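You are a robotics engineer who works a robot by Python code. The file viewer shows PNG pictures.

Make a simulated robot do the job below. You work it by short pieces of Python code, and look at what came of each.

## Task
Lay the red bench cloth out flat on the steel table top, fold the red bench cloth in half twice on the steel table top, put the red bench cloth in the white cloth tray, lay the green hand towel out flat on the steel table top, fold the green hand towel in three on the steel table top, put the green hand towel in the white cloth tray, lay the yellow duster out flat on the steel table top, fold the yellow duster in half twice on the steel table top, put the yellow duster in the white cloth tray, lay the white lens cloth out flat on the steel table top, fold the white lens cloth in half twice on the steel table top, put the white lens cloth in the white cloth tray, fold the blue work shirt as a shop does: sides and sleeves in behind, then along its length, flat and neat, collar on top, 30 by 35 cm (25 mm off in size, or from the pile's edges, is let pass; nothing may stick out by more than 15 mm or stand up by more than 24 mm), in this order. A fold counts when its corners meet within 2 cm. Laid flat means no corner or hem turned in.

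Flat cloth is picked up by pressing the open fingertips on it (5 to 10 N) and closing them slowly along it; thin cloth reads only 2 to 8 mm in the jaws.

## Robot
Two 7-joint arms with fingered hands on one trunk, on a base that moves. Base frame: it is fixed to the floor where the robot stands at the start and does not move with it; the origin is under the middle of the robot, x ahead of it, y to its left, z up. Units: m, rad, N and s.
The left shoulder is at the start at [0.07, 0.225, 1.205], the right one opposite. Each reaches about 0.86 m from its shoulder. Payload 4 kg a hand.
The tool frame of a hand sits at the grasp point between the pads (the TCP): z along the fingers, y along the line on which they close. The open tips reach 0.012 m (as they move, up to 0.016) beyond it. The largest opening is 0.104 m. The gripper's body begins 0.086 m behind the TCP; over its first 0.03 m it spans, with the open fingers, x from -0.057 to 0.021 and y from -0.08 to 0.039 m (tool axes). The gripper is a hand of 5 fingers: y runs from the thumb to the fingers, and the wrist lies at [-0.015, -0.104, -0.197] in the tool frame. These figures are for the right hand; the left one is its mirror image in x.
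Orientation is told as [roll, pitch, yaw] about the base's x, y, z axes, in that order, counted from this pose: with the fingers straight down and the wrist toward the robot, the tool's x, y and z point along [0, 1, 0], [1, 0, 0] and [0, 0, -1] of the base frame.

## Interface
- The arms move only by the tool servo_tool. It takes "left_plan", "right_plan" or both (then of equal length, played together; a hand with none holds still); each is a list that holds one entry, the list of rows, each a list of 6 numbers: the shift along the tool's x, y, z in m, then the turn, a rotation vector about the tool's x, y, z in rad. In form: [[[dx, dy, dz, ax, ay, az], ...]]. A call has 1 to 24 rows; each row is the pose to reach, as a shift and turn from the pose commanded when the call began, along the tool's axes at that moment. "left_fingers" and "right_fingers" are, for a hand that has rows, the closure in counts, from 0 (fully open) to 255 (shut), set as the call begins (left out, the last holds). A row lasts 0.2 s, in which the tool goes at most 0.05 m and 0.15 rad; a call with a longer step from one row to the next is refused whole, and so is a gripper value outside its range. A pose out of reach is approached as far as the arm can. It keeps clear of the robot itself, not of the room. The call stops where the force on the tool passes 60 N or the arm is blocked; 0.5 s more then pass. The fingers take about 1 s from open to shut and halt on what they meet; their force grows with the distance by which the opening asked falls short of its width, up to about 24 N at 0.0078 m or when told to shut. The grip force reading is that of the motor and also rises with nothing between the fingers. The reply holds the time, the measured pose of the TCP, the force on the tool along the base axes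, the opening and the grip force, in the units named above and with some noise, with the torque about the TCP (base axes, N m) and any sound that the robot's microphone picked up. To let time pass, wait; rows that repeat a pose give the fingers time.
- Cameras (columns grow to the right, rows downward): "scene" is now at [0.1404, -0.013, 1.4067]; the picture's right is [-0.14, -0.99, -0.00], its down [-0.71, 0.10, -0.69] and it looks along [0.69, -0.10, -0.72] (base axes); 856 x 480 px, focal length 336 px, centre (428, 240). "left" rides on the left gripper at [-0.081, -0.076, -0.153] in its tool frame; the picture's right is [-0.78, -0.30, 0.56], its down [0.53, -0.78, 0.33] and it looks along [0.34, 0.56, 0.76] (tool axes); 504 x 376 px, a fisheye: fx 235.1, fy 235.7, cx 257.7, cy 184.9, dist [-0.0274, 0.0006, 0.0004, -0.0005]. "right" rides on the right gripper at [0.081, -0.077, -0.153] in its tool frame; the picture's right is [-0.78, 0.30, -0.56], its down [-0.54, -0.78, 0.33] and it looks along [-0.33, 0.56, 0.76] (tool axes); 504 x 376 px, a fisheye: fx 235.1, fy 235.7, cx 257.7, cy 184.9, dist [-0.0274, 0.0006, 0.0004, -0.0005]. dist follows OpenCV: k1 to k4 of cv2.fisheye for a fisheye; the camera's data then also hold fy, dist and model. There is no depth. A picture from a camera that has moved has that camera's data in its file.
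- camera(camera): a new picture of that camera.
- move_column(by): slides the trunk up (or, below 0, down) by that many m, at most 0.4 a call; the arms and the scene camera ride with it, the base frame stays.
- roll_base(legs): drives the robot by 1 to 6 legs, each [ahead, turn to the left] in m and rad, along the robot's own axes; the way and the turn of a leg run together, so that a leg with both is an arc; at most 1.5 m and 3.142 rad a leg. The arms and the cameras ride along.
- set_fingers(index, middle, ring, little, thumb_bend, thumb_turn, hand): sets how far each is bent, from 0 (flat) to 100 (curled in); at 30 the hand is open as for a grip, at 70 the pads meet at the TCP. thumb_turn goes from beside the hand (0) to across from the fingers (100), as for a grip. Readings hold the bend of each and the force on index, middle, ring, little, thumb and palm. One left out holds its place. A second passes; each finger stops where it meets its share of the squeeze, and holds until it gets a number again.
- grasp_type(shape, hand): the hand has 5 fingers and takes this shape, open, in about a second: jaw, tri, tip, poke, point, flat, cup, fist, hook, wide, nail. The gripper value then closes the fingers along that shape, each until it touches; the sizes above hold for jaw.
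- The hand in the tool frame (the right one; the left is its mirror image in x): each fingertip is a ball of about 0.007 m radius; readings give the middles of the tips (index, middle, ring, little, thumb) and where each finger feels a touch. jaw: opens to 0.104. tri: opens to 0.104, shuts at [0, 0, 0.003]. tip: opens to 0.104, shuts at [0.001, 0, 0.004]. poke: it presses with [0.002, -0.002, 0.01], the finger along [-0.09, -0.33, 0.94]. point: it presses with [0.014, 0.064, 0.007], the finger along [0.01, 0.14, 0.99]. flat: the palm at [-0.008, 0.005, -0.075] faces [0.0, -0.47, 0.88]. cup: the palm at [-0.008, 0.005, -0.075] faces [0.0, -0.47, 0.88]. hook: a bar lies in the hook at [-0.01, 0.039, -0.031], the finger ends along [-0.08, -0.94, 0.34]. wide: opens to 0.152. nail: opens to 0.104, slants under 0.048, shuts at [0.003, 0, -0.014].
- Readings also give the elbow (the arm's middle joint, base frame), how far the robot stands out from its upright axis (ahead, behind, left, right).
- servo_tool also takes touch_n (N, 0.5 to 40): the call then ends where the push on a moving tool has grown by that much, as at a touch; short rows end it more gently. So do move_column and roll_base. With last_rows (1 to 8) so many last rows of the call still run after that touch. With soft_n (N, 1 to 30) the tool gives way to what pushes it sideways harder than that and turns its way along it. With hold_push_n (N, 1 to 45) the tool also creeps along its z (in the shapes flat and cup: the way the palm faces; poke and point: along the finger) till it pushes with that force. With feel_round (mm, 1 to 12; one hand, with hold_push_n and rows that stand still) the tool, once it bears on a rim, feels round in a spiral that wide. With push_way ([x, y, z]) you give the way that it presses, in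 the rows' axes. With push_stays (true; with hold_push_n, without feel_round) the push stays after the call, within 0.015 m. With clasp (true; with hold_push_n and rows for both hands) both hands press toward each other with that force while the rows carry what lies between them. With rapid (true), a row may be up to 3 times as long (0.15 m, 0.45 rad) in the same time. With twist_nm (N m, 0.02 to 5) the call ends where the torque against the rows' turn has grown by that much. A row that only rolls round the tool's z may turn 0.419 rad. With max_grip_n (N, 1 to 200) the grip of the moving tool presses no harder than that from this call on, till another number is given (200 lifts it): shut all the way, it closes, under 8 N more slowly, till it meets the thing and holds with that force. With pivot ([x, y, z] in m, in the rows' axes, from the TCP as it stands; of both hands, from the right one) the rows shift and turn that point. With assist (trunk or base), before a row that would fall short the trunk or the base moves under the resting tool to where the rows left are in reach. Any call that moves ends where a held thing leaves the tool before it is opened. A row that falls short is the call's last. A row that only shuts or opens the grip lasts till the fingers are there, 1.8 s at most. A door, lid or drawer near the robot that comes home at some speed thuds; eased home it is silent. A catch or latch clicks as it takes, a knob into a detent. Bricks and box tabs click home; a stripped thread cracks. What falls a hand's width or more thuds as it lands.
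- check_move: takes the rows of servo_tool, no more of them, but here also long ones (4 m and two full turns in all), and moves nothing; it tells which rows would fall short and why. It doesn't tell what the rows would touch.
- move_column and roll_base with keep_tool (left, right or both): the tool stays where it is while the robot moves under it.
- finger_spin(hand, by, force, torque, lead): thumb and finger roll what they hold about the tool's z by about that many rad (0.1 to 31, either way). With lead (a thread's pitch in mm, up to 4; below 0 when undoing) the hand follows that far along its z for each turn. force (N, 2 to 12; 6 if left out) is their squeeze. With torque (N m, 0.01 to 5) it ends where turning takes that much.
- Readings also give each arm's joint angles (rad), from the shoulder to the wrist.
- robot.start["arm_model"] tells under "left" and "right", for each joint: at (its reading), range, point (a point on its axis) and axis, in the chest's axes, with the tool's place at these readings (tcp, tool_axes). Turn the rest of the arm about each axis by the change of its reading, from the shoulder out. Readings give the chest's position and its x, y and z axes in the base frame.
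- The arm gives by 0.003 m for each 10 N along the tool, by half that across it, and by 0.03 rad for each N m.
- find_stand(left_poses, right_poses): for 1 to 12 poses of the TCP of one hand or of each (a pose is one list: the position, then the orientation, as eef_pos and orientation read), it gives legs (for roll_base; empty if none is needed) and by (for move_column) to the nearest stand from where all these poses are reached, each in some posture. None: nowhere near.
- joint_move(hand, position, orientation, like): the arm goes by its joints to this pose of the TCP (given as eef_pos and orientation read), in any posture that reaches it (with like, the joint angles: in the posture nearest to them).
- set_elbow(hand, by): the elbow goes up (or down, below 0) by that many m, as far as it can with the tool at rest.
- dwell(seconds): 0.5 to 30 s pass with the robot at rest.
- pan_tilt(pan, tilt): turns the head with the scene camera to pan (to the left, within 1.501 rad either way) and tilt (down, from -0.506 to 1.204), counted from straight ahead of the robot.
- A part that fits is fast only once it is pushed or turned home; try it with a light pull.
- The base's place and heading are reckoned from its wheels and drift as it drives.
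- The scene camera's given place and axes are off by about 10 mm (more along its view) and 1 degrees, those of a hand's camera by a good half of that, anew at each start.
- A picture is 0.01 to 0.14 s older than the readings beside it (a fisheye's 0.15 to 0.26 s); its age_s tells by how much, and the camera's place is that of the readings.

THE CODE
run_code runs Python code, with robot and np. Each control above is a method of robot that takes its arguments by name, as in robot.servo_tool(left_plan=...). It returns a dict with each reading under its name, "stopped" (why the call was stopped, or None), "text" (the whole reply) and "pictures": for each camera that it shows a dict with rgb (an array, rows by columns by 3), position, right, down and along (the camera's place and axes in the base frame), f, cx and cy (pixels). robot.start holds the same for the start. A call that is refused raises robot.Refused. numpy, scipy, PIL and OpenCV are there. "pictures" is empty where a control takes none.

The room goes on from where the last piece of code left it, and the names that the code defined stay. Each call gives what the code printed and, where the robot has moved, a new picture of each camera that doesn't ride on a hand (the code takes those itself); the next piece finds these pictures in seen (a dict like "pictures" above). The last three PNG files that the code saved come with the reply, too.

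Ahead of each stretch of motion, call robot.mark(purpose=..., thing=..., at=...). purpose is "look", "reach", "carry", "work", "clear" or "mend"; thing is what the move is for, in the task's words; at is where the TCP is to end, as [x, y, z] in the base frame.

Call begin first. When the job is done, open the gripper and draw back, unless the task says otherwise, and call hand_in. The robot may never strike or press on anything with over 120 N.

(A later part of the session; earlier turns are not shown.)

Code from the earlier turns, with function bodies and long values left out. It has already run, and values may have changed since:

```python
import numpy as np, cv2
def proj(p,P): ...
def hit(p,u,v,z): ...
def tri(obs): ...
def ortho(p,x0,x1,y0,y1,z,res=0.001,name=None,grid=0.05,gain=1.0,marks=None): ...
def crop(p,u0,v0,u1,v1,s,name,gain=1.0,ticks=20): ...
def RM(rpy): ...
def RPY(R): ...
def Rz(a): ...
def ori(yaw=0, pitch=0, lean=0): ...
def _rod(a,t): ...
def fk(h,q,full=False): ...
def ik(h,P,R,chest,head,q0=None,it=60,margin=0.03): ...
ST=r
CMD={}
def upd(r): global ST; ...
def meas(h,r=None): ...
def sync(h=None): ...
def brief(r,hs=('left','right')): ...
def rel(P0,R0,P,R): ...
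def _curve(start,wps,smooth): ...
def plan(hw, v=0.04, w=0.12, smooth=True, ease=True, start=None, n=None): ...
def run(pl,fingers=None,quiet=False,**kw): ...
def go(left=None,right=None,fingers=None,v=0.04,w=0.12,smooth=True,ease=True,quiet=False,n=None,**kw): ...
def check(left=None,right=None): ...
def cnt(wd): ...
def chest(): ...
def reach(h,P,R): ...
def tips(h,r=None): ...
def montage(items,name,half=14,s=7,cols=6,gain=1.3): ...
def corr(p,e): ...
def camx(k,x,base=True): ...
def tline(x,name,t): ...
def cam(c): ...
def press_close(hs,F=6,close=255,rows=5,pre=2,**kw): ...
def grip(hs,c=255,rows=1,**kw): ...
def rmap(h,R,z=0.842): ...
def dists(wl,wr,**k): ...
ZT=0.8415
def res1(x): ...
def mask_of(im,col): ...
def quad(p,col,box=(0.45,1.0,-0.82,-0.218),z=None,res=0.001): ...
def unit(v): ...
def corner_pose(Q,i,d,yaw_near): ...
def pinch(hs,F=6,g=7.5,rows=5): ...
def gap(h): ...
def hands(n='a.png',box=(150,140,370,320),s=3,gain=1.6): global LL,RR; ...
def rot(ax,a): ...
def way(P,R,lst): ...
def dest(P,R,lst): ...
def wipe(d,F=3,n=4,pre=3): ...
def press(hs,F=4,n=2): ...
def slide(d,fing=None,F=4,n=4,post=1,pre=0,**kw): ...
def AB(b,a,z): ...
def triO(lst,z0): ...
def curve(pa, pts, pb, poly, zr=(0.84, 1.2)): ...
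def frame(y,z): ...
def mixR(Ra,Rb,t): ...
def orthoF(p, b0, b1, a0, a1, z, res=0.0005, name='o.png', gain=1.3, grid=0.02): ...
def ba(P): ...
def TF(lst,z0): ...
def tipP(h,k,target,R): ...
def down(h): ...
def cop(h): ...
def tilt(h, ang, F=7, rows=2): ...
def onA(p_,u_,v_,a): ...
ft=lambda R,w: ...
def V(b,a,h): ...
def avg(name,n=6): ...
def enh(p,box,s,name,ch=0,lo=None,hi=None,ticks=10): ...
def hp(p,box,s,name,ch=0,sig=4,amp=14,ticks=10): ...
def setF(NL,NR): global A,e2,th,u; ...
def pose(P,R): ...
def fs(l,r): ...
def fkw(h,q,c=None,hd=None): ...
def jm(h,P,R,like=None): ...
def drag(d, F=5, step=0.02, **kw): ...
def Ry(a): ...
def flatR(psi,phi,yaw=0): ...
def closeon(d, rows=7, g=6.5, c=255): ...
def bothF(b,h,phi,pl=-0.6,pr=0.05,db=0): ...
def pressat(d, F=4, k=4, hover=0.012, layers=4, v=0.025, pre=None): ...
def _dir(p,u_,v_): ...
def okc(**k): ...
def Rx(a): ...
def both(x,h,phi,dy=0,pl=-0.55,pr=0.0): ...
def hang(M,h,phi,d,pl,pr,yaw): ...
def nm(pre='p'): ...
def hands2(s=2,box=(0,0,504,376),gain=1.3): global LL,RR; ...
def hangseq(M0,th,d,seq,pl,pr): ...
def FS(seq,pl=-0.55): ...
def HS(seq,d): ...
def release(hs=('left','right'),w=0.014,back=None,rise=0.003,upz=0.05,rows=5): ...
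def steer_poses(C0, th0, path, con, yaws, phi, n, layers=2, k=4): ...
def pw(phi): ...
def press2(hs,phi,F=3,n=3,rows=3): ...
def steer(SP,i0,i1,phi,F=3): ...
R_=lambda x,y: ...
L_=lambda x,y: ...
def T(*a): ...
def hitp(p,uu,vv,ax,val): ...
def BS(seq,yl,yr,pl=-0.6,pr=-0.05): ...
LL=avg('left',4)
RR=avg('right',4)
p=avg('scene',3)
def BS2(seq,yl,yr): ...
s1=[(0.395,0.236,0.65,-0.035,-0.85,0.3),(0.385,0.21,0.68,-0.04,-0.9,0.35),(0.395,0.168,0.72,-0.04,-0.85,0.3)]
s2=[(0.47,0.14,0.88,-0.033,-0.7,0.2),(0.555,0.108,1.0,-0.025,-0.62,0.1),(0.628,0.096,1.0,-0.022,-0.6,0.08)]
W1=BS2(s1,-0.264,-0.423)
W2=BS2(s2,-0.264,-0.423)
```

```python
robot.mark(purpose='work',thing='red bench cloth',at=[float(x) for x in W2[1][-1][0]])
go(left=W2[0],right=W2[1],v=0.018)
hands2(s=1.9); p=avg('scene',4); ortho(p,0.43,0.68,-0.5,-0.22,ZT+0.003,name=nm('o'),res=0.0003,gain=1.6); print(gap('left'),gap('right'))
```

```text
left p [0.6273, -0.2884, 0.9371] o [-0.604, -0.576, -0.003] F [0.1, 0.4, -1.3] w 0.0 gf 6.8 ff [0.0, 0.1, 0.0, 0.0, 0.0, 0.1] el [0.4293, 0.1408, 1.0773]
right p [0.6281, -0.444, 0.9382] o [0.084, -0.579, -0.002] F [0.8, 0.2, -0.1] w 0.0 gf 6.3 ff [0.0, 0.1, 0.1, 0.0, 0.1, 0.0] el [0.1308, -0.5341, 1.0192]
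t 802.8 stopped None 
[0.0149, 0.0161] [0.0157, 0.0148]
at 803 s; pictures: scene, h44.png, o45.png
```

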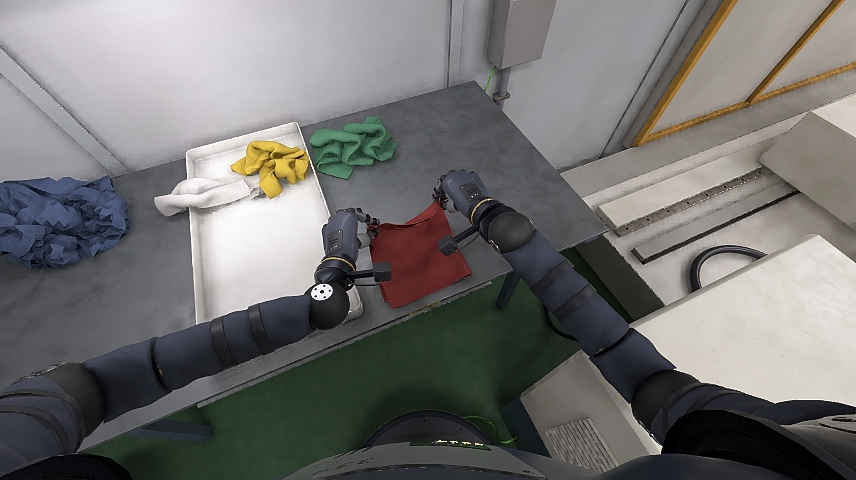

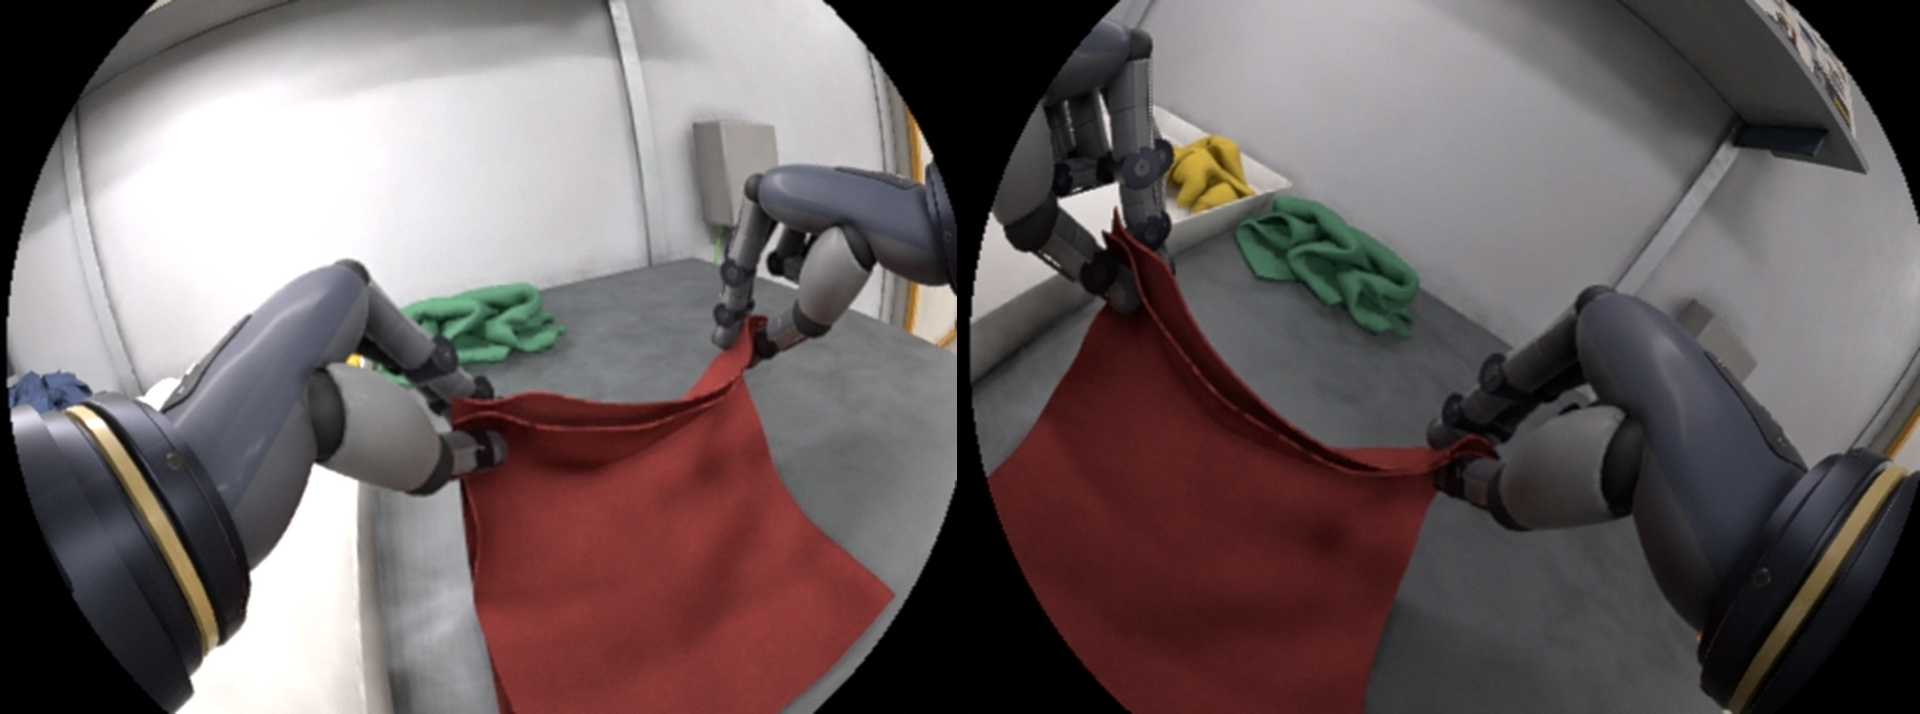

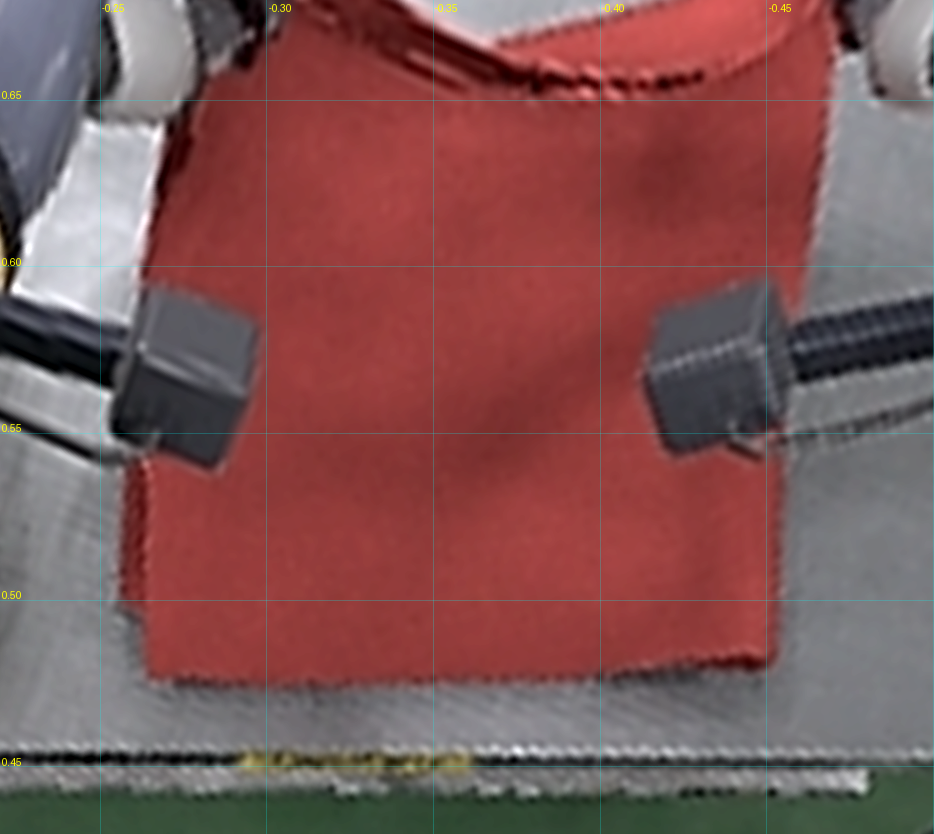

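```python
print({k:v for k,v in ST.items() if k.startswith('left')})
W=BS2([(0.675,0.062,1.15,-0.024,-0.6,0.08),(0.71,0.03,1.25,-0.026,-0.6,0.08)],-0.264,-0.423)
print(okc(left=W[0],right=W[1]))
if okc(left=W[0],right=W[1]):
    robot.mark(purpose='mend',thing='red bench cloth',at=[float(x) for x in W[0][-1][0]])
    go(left=W[0],right=W[1],v=0.018)
    hands2(s=1.9); p=avg('scene',4); ortho(p,0.45,0.76,-0.5,-0.22,ZT+0.003,name=nm('o'),res=0.0003,gain=1.6); print(gap('left'),gap('right'))
```

```text
{'left_eef_pos': [0.6273, -0.2884, 0.9371], 'left_orientation': [-0.604, -0.576, -0.003], 'left_force': [0.1, 0.4, -1.3], 'left_ft_torque': [0.01, 0.0, 0.02], 'left_gripper_width': 0.0, 'left_gripper_force': 6.8, 'left_shape': 'tri', 'left_bend': [71.0, 71.0, 100.0, 100.0, 70.0, 100.0], 'left_finger forces': [0.0, 0.1, 0.0, 0.0, 0.0, 0.1], 'left_fingertips': [[-0.0074, -0.0005, 0.003], [0.0077, 0.0019, 0.0051], [0.0253, -0.0042, -0.0644], [0.0373, -0.0058, -0.0706], [0.0011, -0.0127, 0.0033]], 'left_joint angles': [0.466, 0.644, -1.274, 1.862, -0.77, -1.018, 2.135], 'left_elbow': [0.4293, 0.1408, 1.0773], "left joints allow a turn about the tool's z of": [2.618, -2.443]}
True
left p [0.7104, -0.2922, 0.8724] o [-0.608, -0.324, 0.0] F [-0.8, 1.5, 0.2] w 0.0 gf 6.3 ff [0.1, 0.0, 0.1, 0.0, 0.0, 0.0] el [0.4614, 0.1076, 1.0881]
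right p [0.7117, -0.4477, 0.8732] o [0.078, -0.327, 0.003] F [0.9, -0.4, 0.0] w 0.0 gf 6.4 ff [0.0, 0.1, 0.1, 0.0, 0.1, 0.0] el [0.2431, -0.5235, 1.0546]
t 805.1 stopped None 
[0.0149, 0.0161] [0.0157, 0.0148]
at 806 s; pictures: scene, h46.png, o47.png
```

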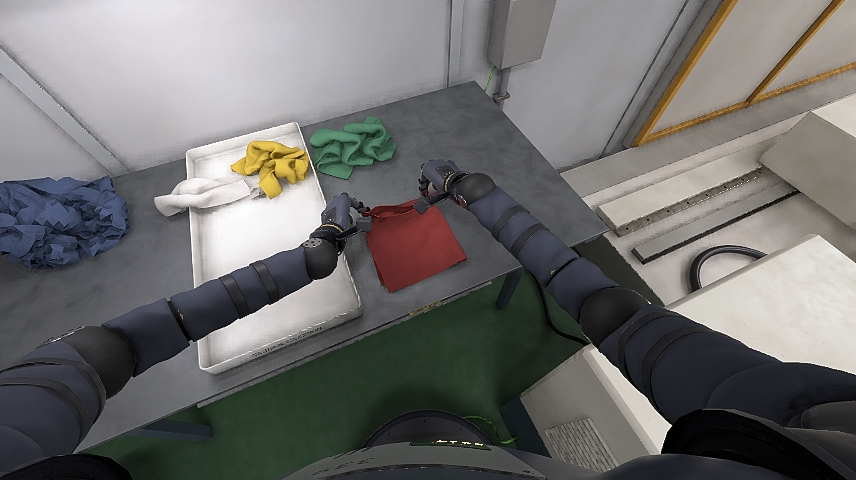

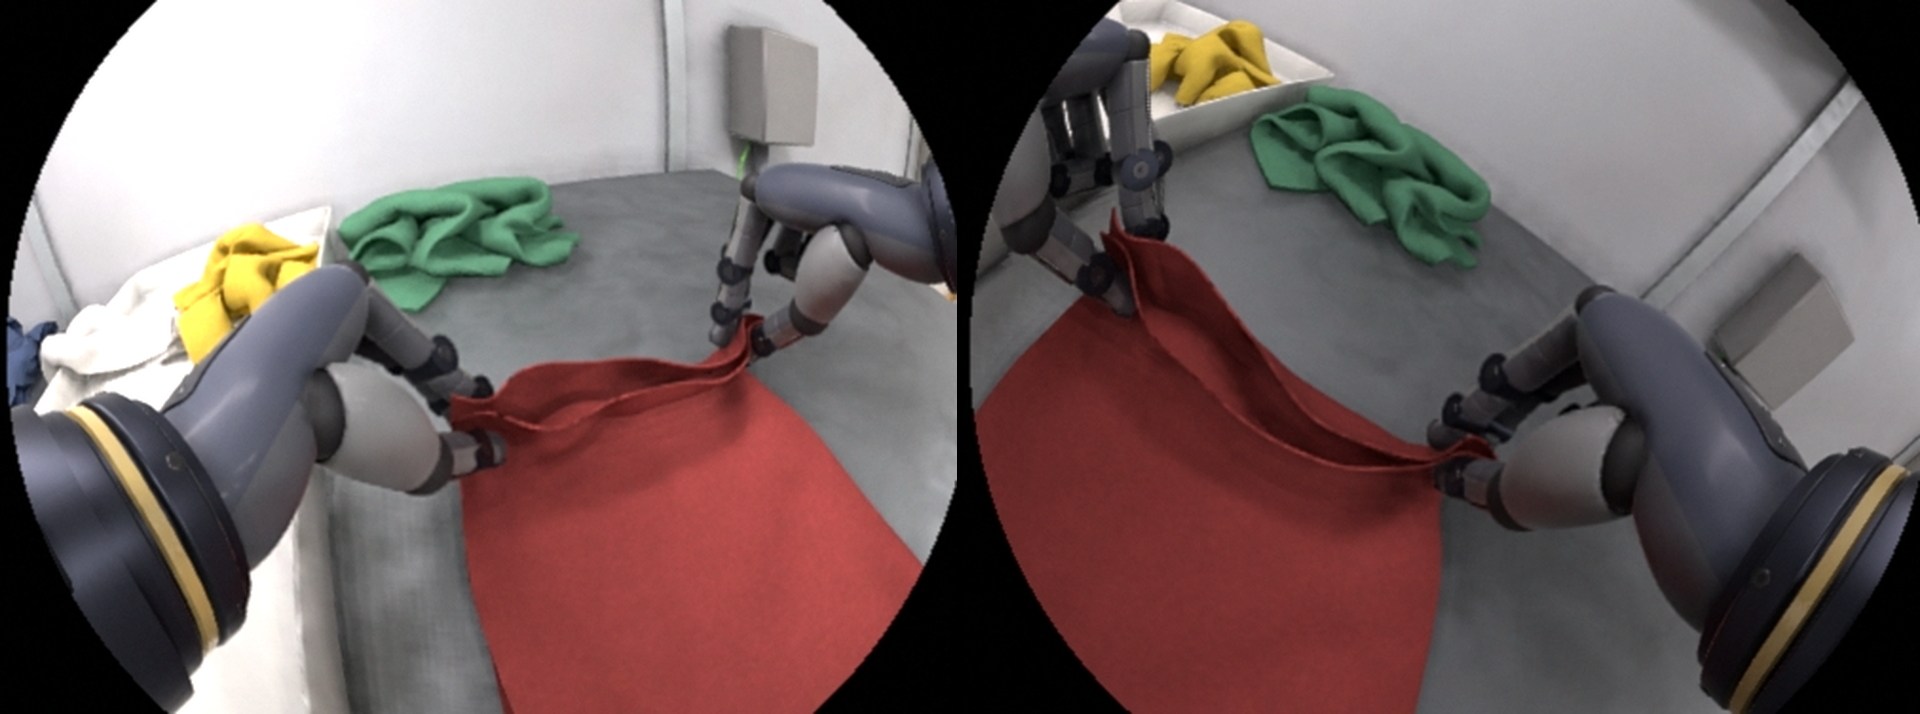

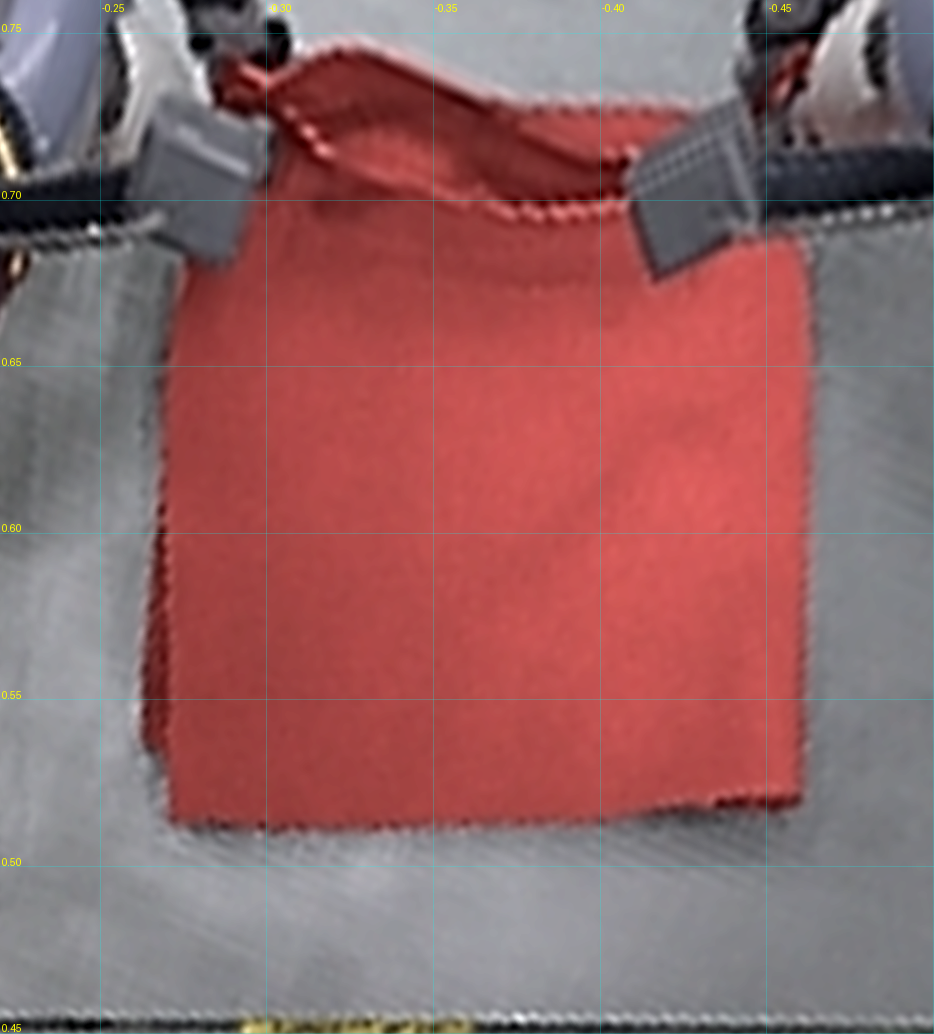

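```python
NL=np.array([0.513,-0.270,ZT]); NR=np.array([0.519,-0.460,ZT]); setF(NL,NR)
aL,aR=-0.018,-0.175
WL,WR=FS([(0.165,0.062,1.12,0.08),(0.12,0.096,1.0,0.08),(0.088,0.092,1.0,0.08),(0.06,0.072,0.98,0.08)],pl=-0.6)
if okc(left=WL,right=WR):
    robot.mark(purpose='work',thing='red bench cloth',at=[float(x) for x in WR[-1][0]])
    go(left=WL,right=WR,v=0.018)
    LL=avg('left',5); q=proj(LL,np.array([NL]))[0]; print(q); crop(LL,int(q[0])-50,min(int(q[1])-60,276),int(q[0])+60,min(int(q[1])+40,376),9,nm('c'),gain=2)
    RR=avg('right',5); q=proj(RR,np.array([NL]))[0]; print(q); crop(RR,max(0,int(q[0])-40),int(q[1])-50,max(0,int(q[0])-40)+100,int(q[1])+40,9,nm('c'),gain=2.5)
    hands2(s=1.9)
```

```text
A [ 0.513  -0.27    0.8415] th 0.032 len 0.1901
left p [0.5727, -0.2887, 0.9142] o [-0.606, -0.585, 0.033] F [0.0, -0.3, -0.7] w 0.0 gf 6.4 ff [0.0, 0.0, 0.0, 0.0, 0.0, 0.0] el [0.4, 0.1334, 1.0534]
right p [0.5814, -0.4415, 0.9135] o [0.077, -0.598, 0.038] F [0.7, -0.5, 0.0] w 0.0 gf 6.5 ff [0.1, 0.0, 0.1, 0.1, 0.0, 0.0] el [0.0822, -0.5376, 1.0142]
t 808.7 stopped None 
[260.452  329.8154]
[ 24.1014 228.9838]
at 809 s; pictures: scene, c48.png, c49.png, h50.png
```

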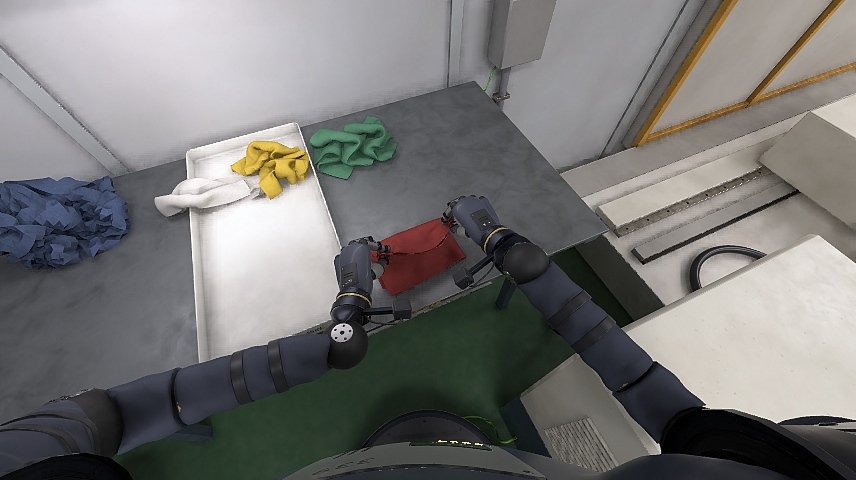

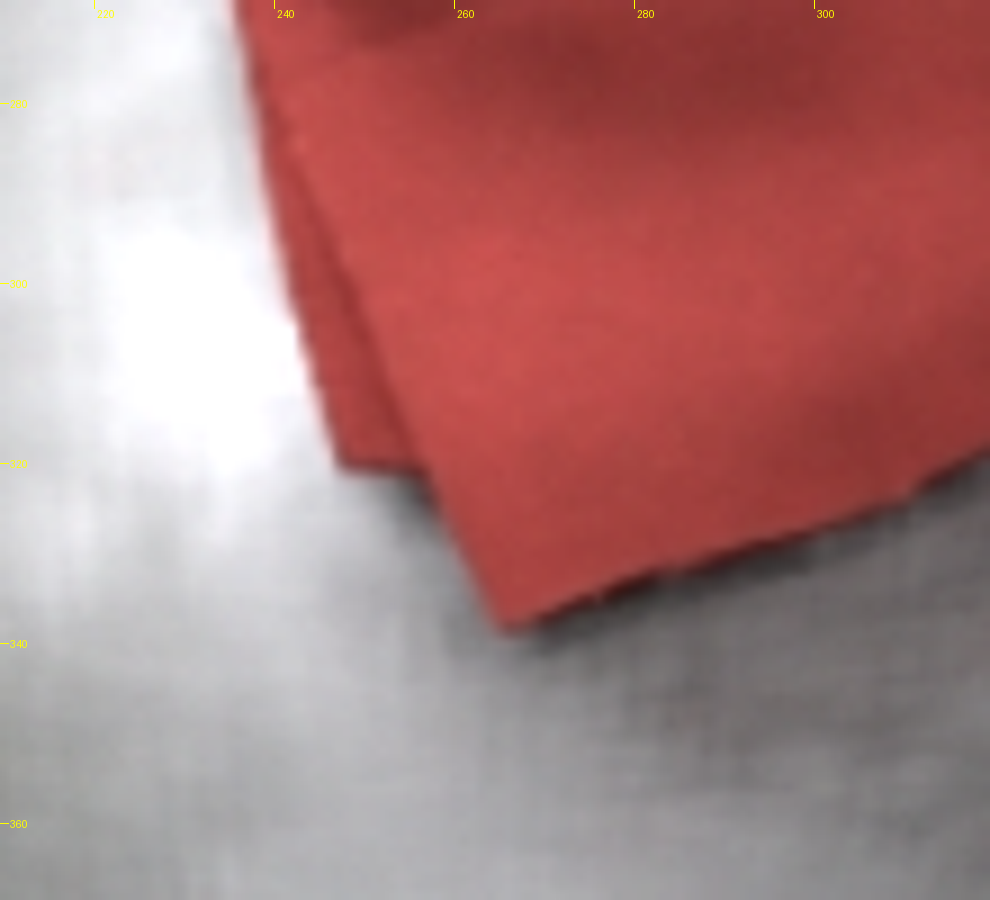

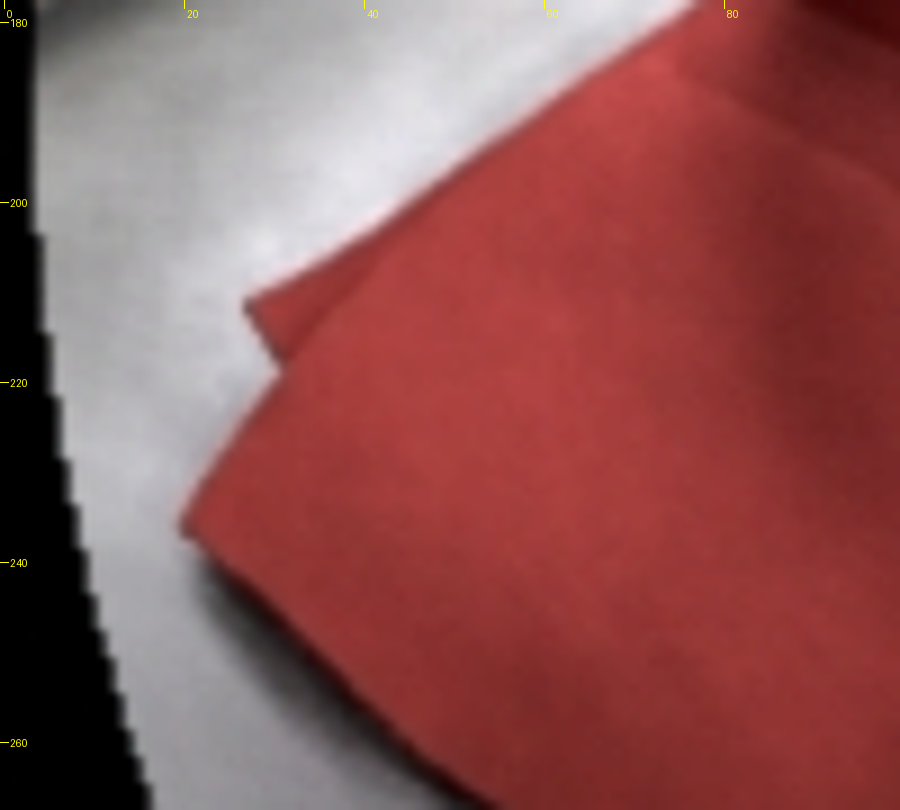

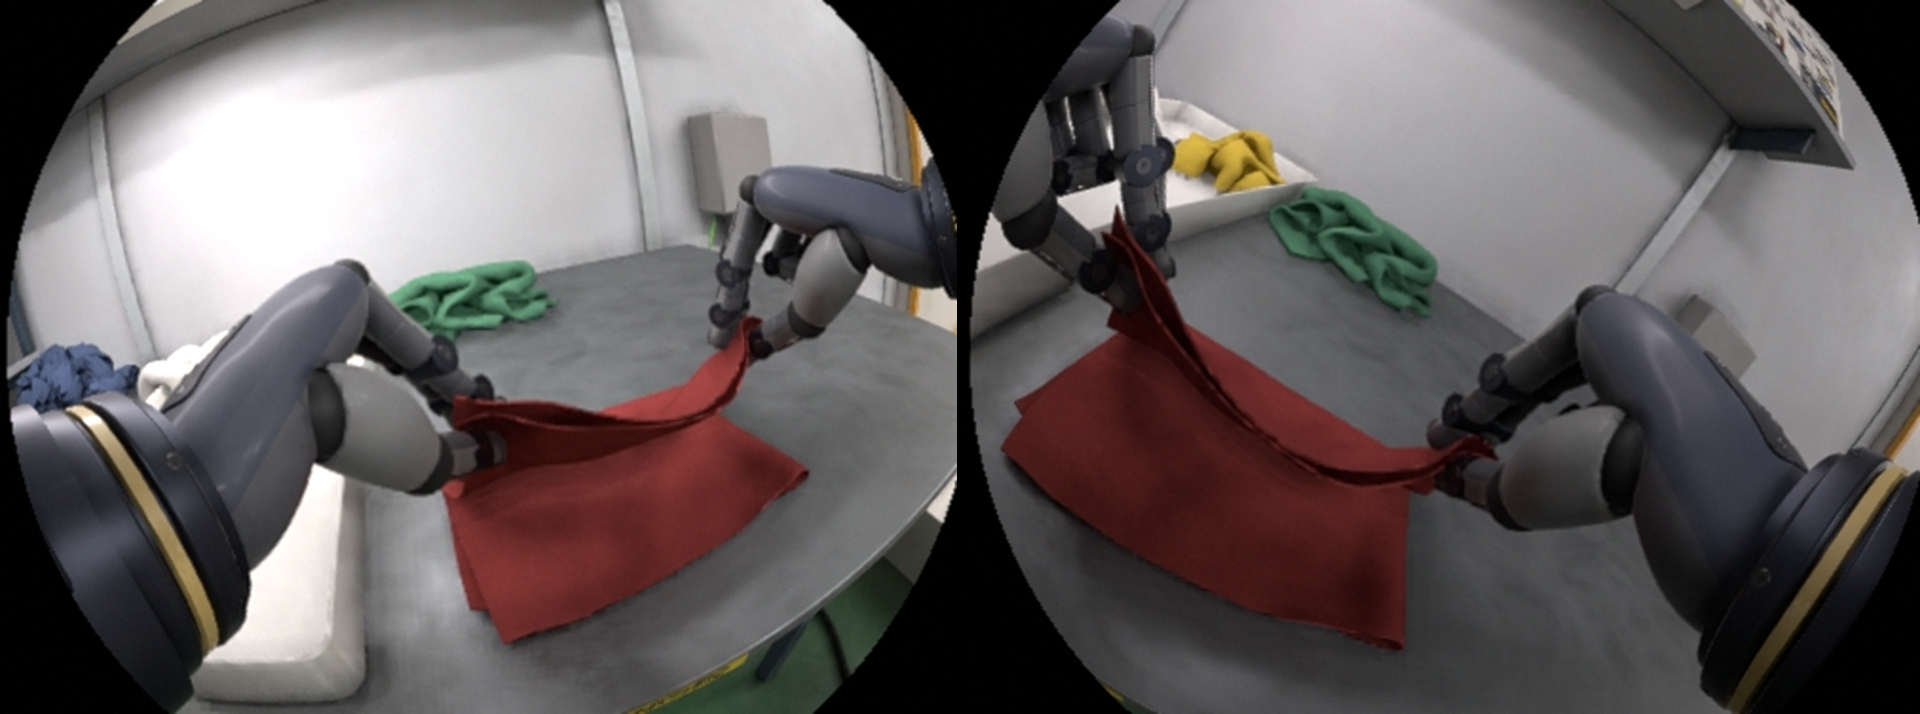

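```python
p=avg('scene',4)
cB=T((LL,247,320.3),(RR,26.3,211)); cA=T((LL,265.5,339),(RR,19.3,236.5)); print(np.linalg.norm(cA-cB))
print(hit(LL,257.5,321.3,ZT+0.002),hit(RR,31,219,ZT+0.002),hit(LL,247,320.3,ZT+0.002),hit(RR,26.3,211,ZT+0.002))
print(hit(LL,265.5,339,ZT+0.003),hit(RR,19.3,236.5,ZT+0.003))
```

```text
[ 0.5246 -0.2611  0.8458] [0.0005, 0.0005]
[ 0.5041 -0.2716  0.8401] [0.0009, 0.0009]
0.02374176212369991
[ 0.5216 -0.2696  0.8435] [ 0.5242 -0.2685  0.8435] [ 0.5256 -0.261   0.8435] [ 0.5266 -0.2591  0.8435]
[ 0.5004 -0.2719  0.8445] [ 0.5029 -0.274   0.8445]
at 809 s; pictures: none, as the robot has not moved
```

```python
cR=T(L_(808,473),R_(1402,648))
setF(np.array([0.503,-0.269,ZT]),cR)
WL,WR=FS([(0.048,0.048,0.97,0.08),(0.036,0.03,0.97,0.08)],pl=-0.6)
if okc(left=WL,right=WR):
    go(left=WL,right=WR,v=0.015)
    robot.mark(purpose='mend',thing='red bench cloth',at=[float(x) for x in WL[-1][0]])
    r=upd(robot.set_fingers(thumb_bend=78,hand='left')); print(r['left_bend'],r['left_fingertips'],r['left_gripper_force'],r['left_force']); print(r['text'][-600:])
    hands2(s=4,box=(170,170,370,330),gain=1.8)
```

```text
[ 0.5209 -0.4593  0.845 ] [0.0005, 0.0005]
A [ 0.503  -0.269   0.8415] th 0.094 len 0.1911
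left p [0.5393, -0.2851, 0.8717] o [-0.608, -0.602, 0.094] F [0.4, 0.8, 0.4] w 0.0 gf 7.1 ff [0.0, 0.0, 0.0, 0.0, 0.0, 0.1] el [0.3722, 0.1181, 1.0305]
right p [0.5559, -0.439, 0.8722] o [0.08, -0.606, 0.094] F [0.0, -0.3, 0.4] w 0.0 gf 7.2 ff [0.0, 0.0, 0.0, 0.1, 0.1, 0.0] el [0.0607, -0.55, 1.0191]
t 810.2 stopped None 
[71.0, 71.0, 100.0, 100.0, 70.0, 100.0] [[-0.0074, -0.0005, 0.003], [0.0081, 0.0009, 0.0049], [0.0253, -0.0042, -0.0644], [0.0373, -0.0058, -0.0706], [0.0011, -0.0137, 0.0039]] 0.1 [0.6, 0.6, 0.5]
, 0.0]
right_fingertips: [[0.0088, 0.0031, 0.0043], [-0.0084, 0.0028, 0.0049], [-0.0248, -0.0039, -0.0662], [-0.0375, -0.0047, -0.0707], [-0.0003, -0.0096, 0.003]]
right_joint angles: [0.045, 0.471, -0.59, 1.698, 0.169, -0.223, 0.328]
right_elbow: [0.0607, -0.55, 1.0191]
trunk travel left (down, up): [-0.815, 0.125]
robot x, y, heading: [0.0975, -0.172, -0.366]
stands out: [0.552, 0.27, 0.436, 0.443]
chest position: [0.0984, -0.1717, 1.3203]
chest axes: [[0.9348, -0.3551, -0.0001], [0.3551, 0.9348, 0.0], [0.0001, -0.0001, 1.0]]
head pan, tilt: [-0.052, 1.0]
stops so far: 5, the hardest at 80 N
at 811 s; pictures: scene, h51.png
```

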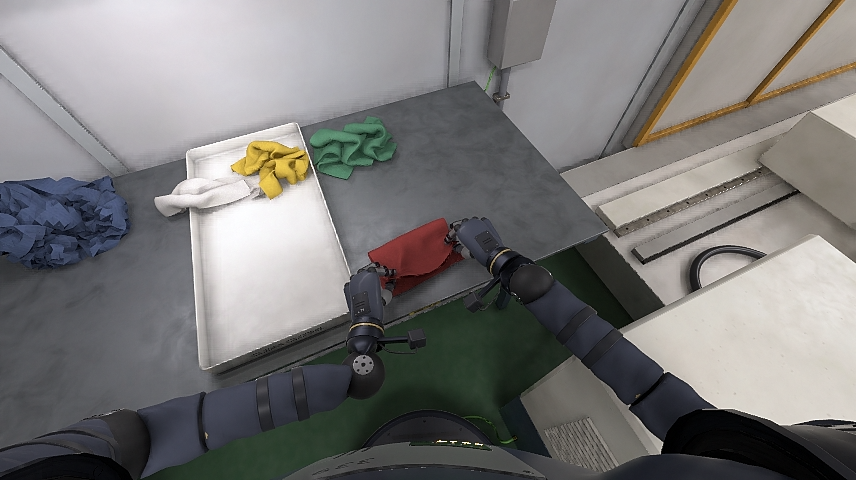

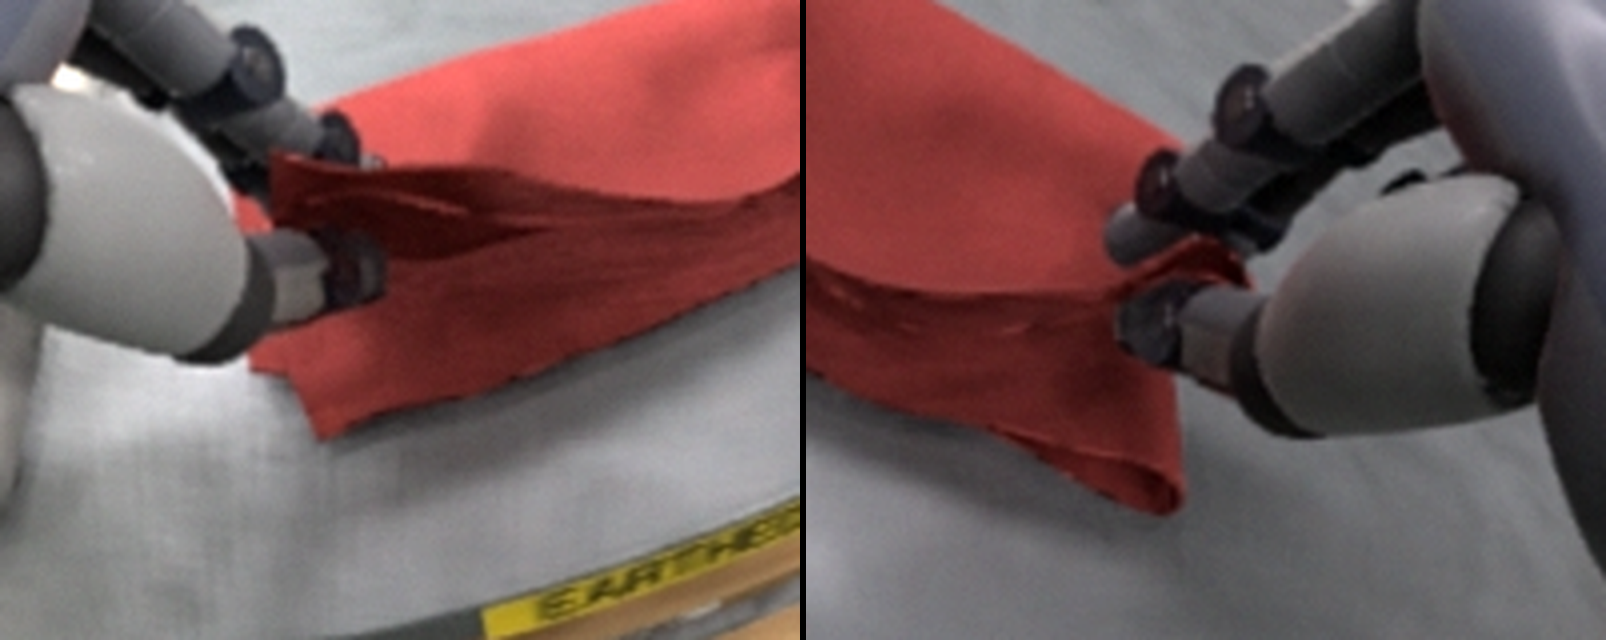

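```python
print(r['text'][:900])
r=upd(robot.set_fingers(index=69,middle=69,hand='left')); print(r['left_bend'],r['left_fingertips'],r['left_gripper_force'],r['left_force'],r['left_finger forces'])
hands2(s=4,box=(170,170,370,330),gain=1.8)
```

```text
t: 811.1
left_eef_pos: [0.5396, -0.2852, 0.8719]
left_orientation: [-0.606, -0.605, 0.092]
left_force: [0.6, 0.6, 0.5]
left_mean force: [0.37, -0.03, -0.06]
left_ft_torque: [0.01, -0.01, 0.0]
left_gripper_width: 0.0013
left_gripper_force: 0.1
left_shape: fingers
left_bend: [71.0, 71.0, 100.0, 100.0, 70.0, 100.0]
left_finger forces: [0.0, 0.0, 0.0, 0.0, 0.0, 0.1]
left_fingertips: [[-0.0074, -0.0005, 0.003], [0.0081, 0.0009, 0.0049], [0.0253, -0.0042, -0.0644], [0.0373, -0.0058, -0.0706], [0.0011, -0.0137, 0.0039]]
left_joint angles: [0.262, 0.506, -1.365, 1.751, -1.077, -1.22, 2.267]
left_elbow: [0.371, 0.1186, 1.0342]
right_eef_pos: [0.5563, -0.4389, 0.8725]
right_orientation: [0.083, -0.605, 0.096]
right_force: [-0.3, 0.3, 0.9]
right_mean force: [0.01, -0.25, 0.3]
right_ft_torque: [0.0, -0.01, 0.01]
right_gripper_width: 0.0
right_gripper_force: 6.9
right_shape: tri
right_bend: [70.0, 70
[63.0, 64.0, 100.0, 100.0, 72.0, 100.0] [[-0.0098, 0.0113, 0.0057], [0.0101, 0.0122, 0.0065], [0.0253, -0.0042, -0.0644], [0.0373, -0.0058, -0.0706], [-0.001, -0.0024, 0.0005]] 0.1 [-0.2, -0.8, -0.4] [0.0, 0.0, 0.0, 0.0, 0.1, 0.0]
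at 813 s; pictures: scene, h52.png
```

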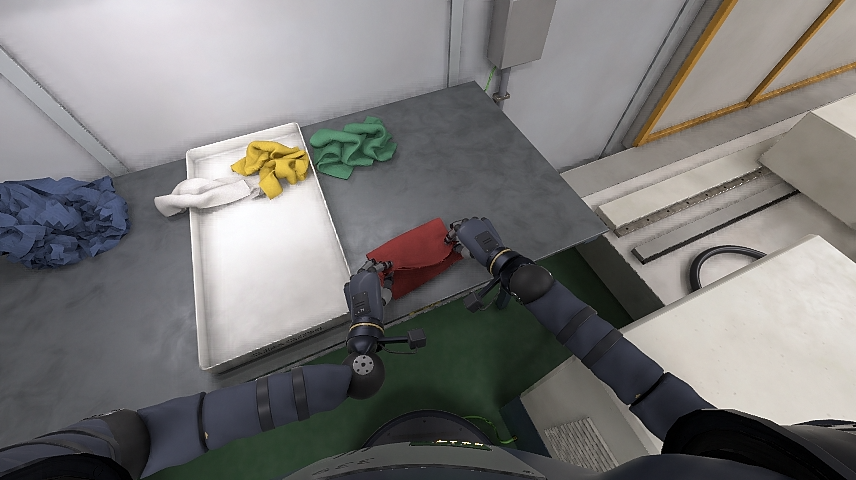

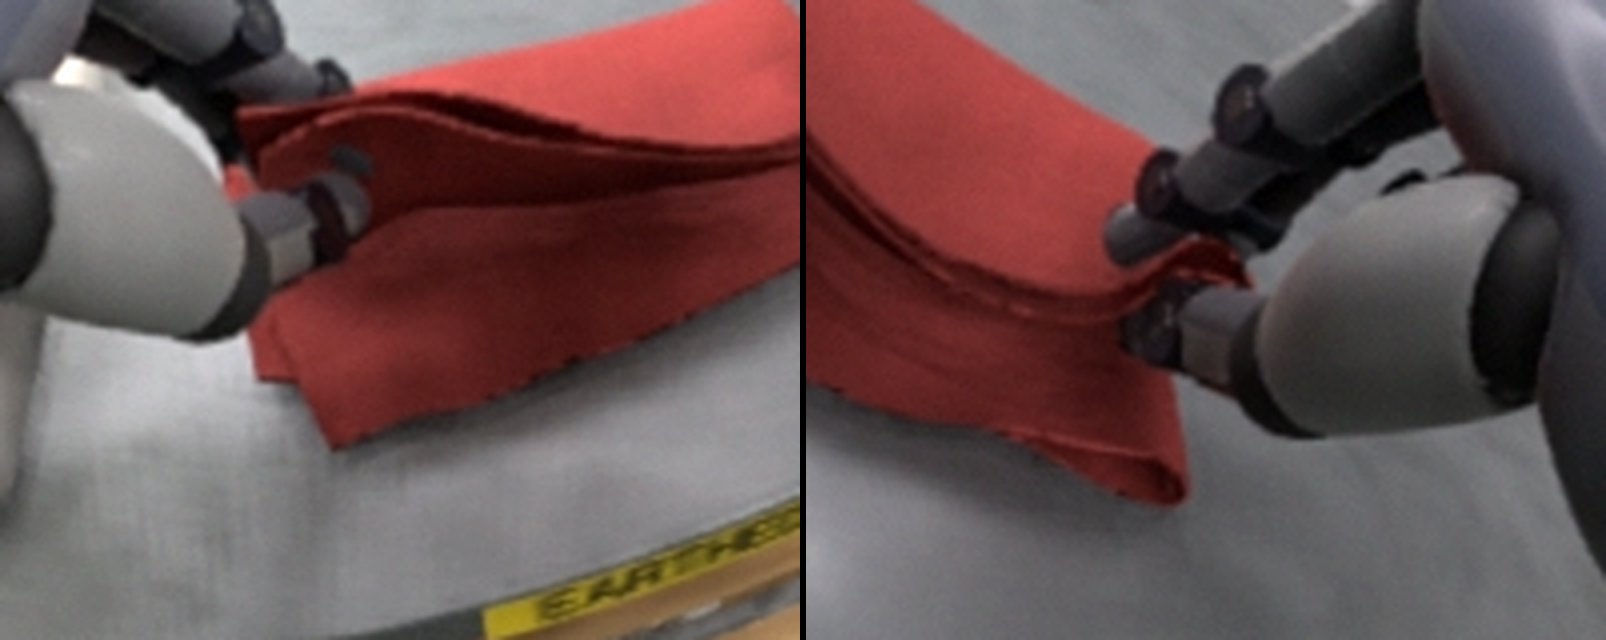

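```python
LL=avg('left',4);RR=avg('right',4)
crop(RR,20,70,150,220,7,nm('c'),gain=2.2); crop(LL,215,180,315,290,9,nm('c'),gain=2.2)
```

```text
at 813 s; pictures: c53.png, c54.png
```

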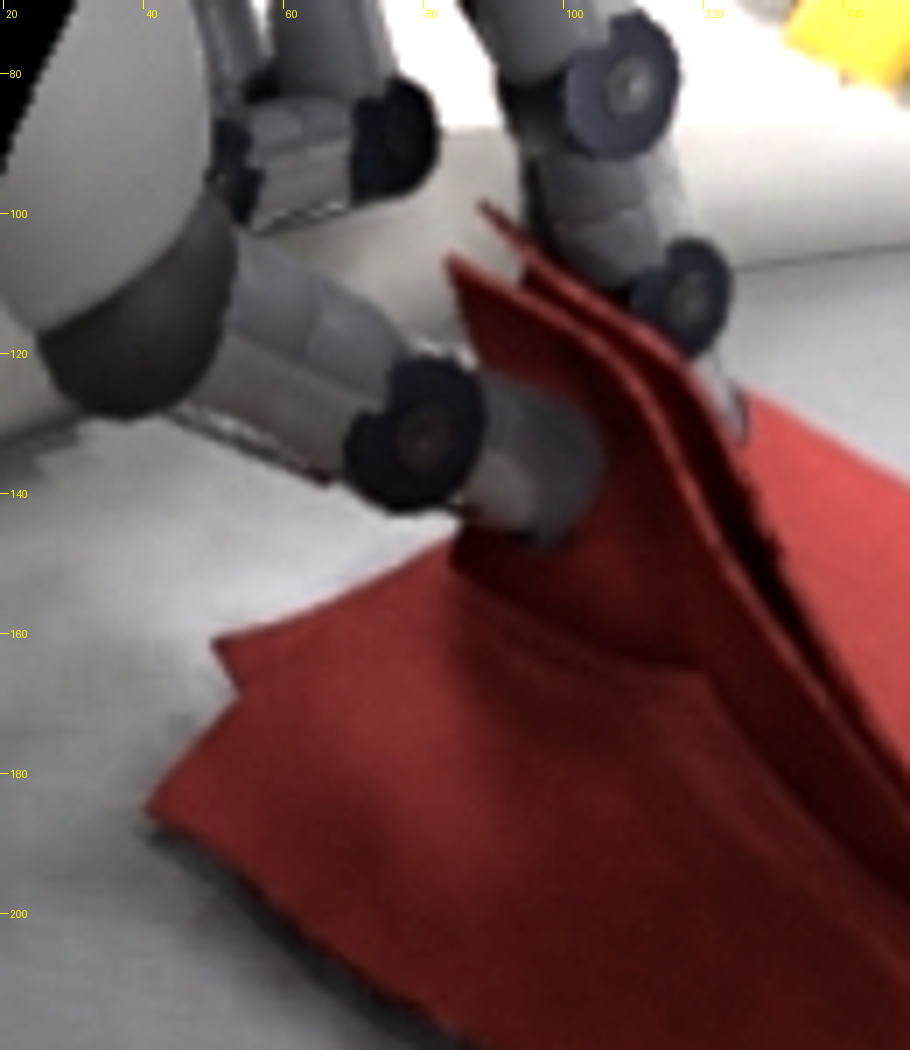

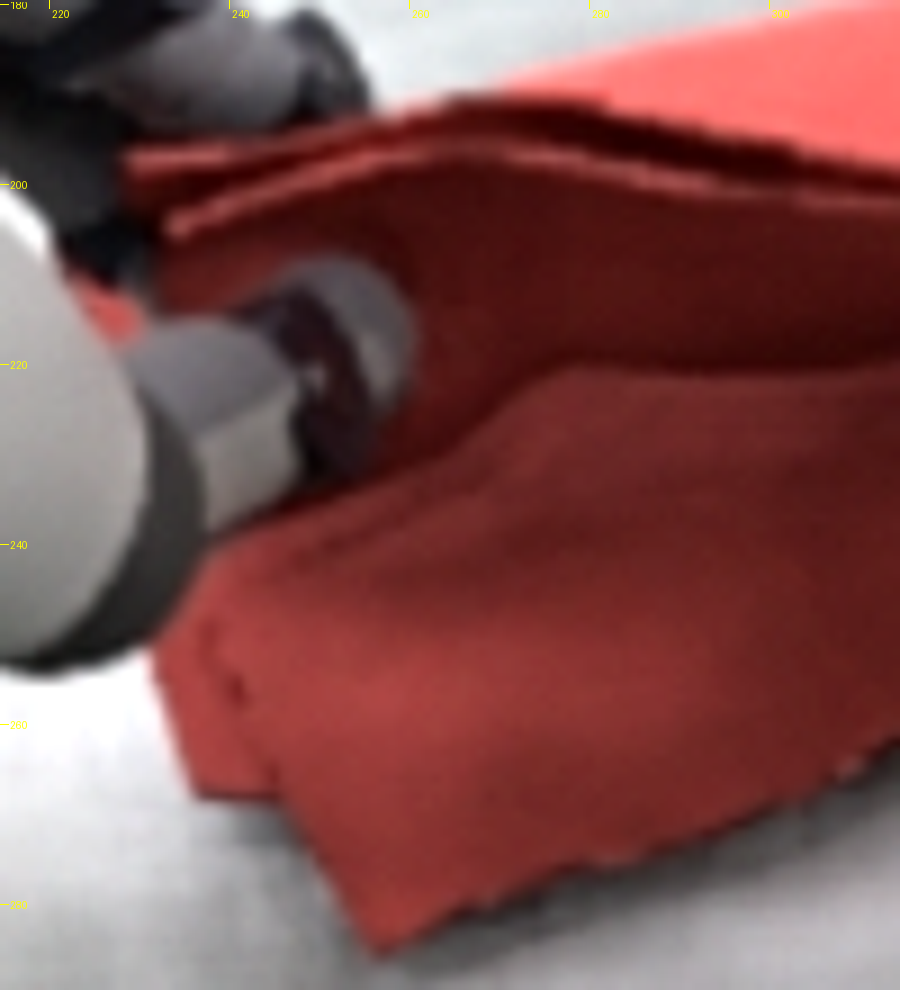

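```python
hB=T((LL,228,196.5),(RR,88,98.5)); hA=T((LL,232.5,204.5),(RR,83,106)); r=upd(robot.dwell(seconds=0.5)); tp=tips('left'); pin=(tp[4]*2+tp[0]+tp[1])/4
print(np.linalg.norm(hB-pin),np.linalg.norm(hA-pin),pin, r['left_bend'],r['left_fingertips'])
cB=T((LL,236.3,268),(RR,49.5,161)); cA=T((LL,256.5,285.5),(RR,40,185)); print(np.linalg.norm(cA-cB))
```

```text
[ 0.53   -0.2722  0.9002] [0.0008, 0.0008]
[ 0.5246 -0.2743  0.8956] [0.0005, 0.0005]
0.03453556583956119 0.03393629846825035 [ 0.5486 -0.2861  0.8746] [56.0, 64.0, 100.0, 100.0, 75.0, 100.0] [[-0.007, 0.0189, 0.0082], [0.0107, 0.0124, 0.007], [0.0253, -0.0042, -0.0644], [0.0373, -0.0058, -0.0706], [-0.0015, 0.002, -0.0011]]
[ 0.5107 -0.2648  0.8474] [0.0002, 0.0002]
[ 0.4909 -0.2775  0.8425] [0.0002, 0.0002]
0.024018892559264267
at 814 s; pictures: scene
```

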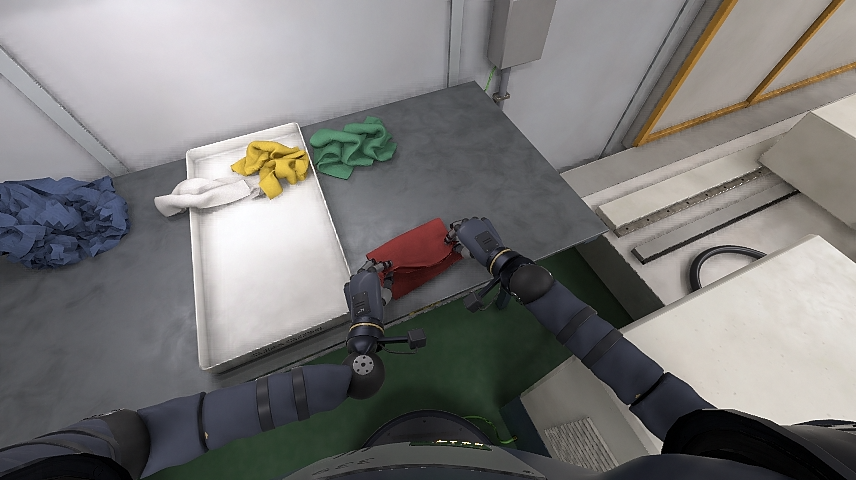

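```python
sync()
PL,RL_=CMD['left']; PR,RR_=CMD['right']
dL=np.array([0,0,0.])
W=BS2([(0.565,0.07,0.98,-0.021,-0.6,0.08),(0.58,0.13,0.98,-0.021,-0.6,0.08)],-0.264,-0.421)
W=([(P-np.array([0.009,0,0.003]),R) for P,R in W[0]],W[1])
go(left=W[0],right=W[1],v=0.015)
print(ST['left_bend'],ST['left_fingertips'])
hands2(s=1.9); crop(RR,20,70,150,220,6,nm('c'),gain=2.2)
```

```text
left p [0.5715, -0.285, 0.9667] o [-0.601, -0.586, -0.003] F [0.4, 0.1, 0.5] w 0.0041 gf 0.1 ff [0.0, 0.0, 0.0, 0.1, 0.1, 0.1] el [0.4127, 0.1449, 1.0695]
right p [0.5809, -0.4415, 0.9713] o [0.079, -0.597, -0.003] F [0.9, 0.9, -0.2] w 0.0 gf 6.4 ff [0.0, 0.0, 0.0, 0.1, 0.0, 0.1] el [0.0886, -0.5374, 1.0157]
t 816.1 stopped None 
[56.0, 64.0, 100.0, 100.0, 75.0, 100.0] [[-0.007, 0.0189, 0.0082], [0.0111, 0.0117, 0.006], [0.0253, -0.0042, -0.0644], [0.0373, -0.0058, -0.0706], [-0.0015, 0.002, -0.0011]]
at 816 s; pictures: scene, h55.png, c56.png
```

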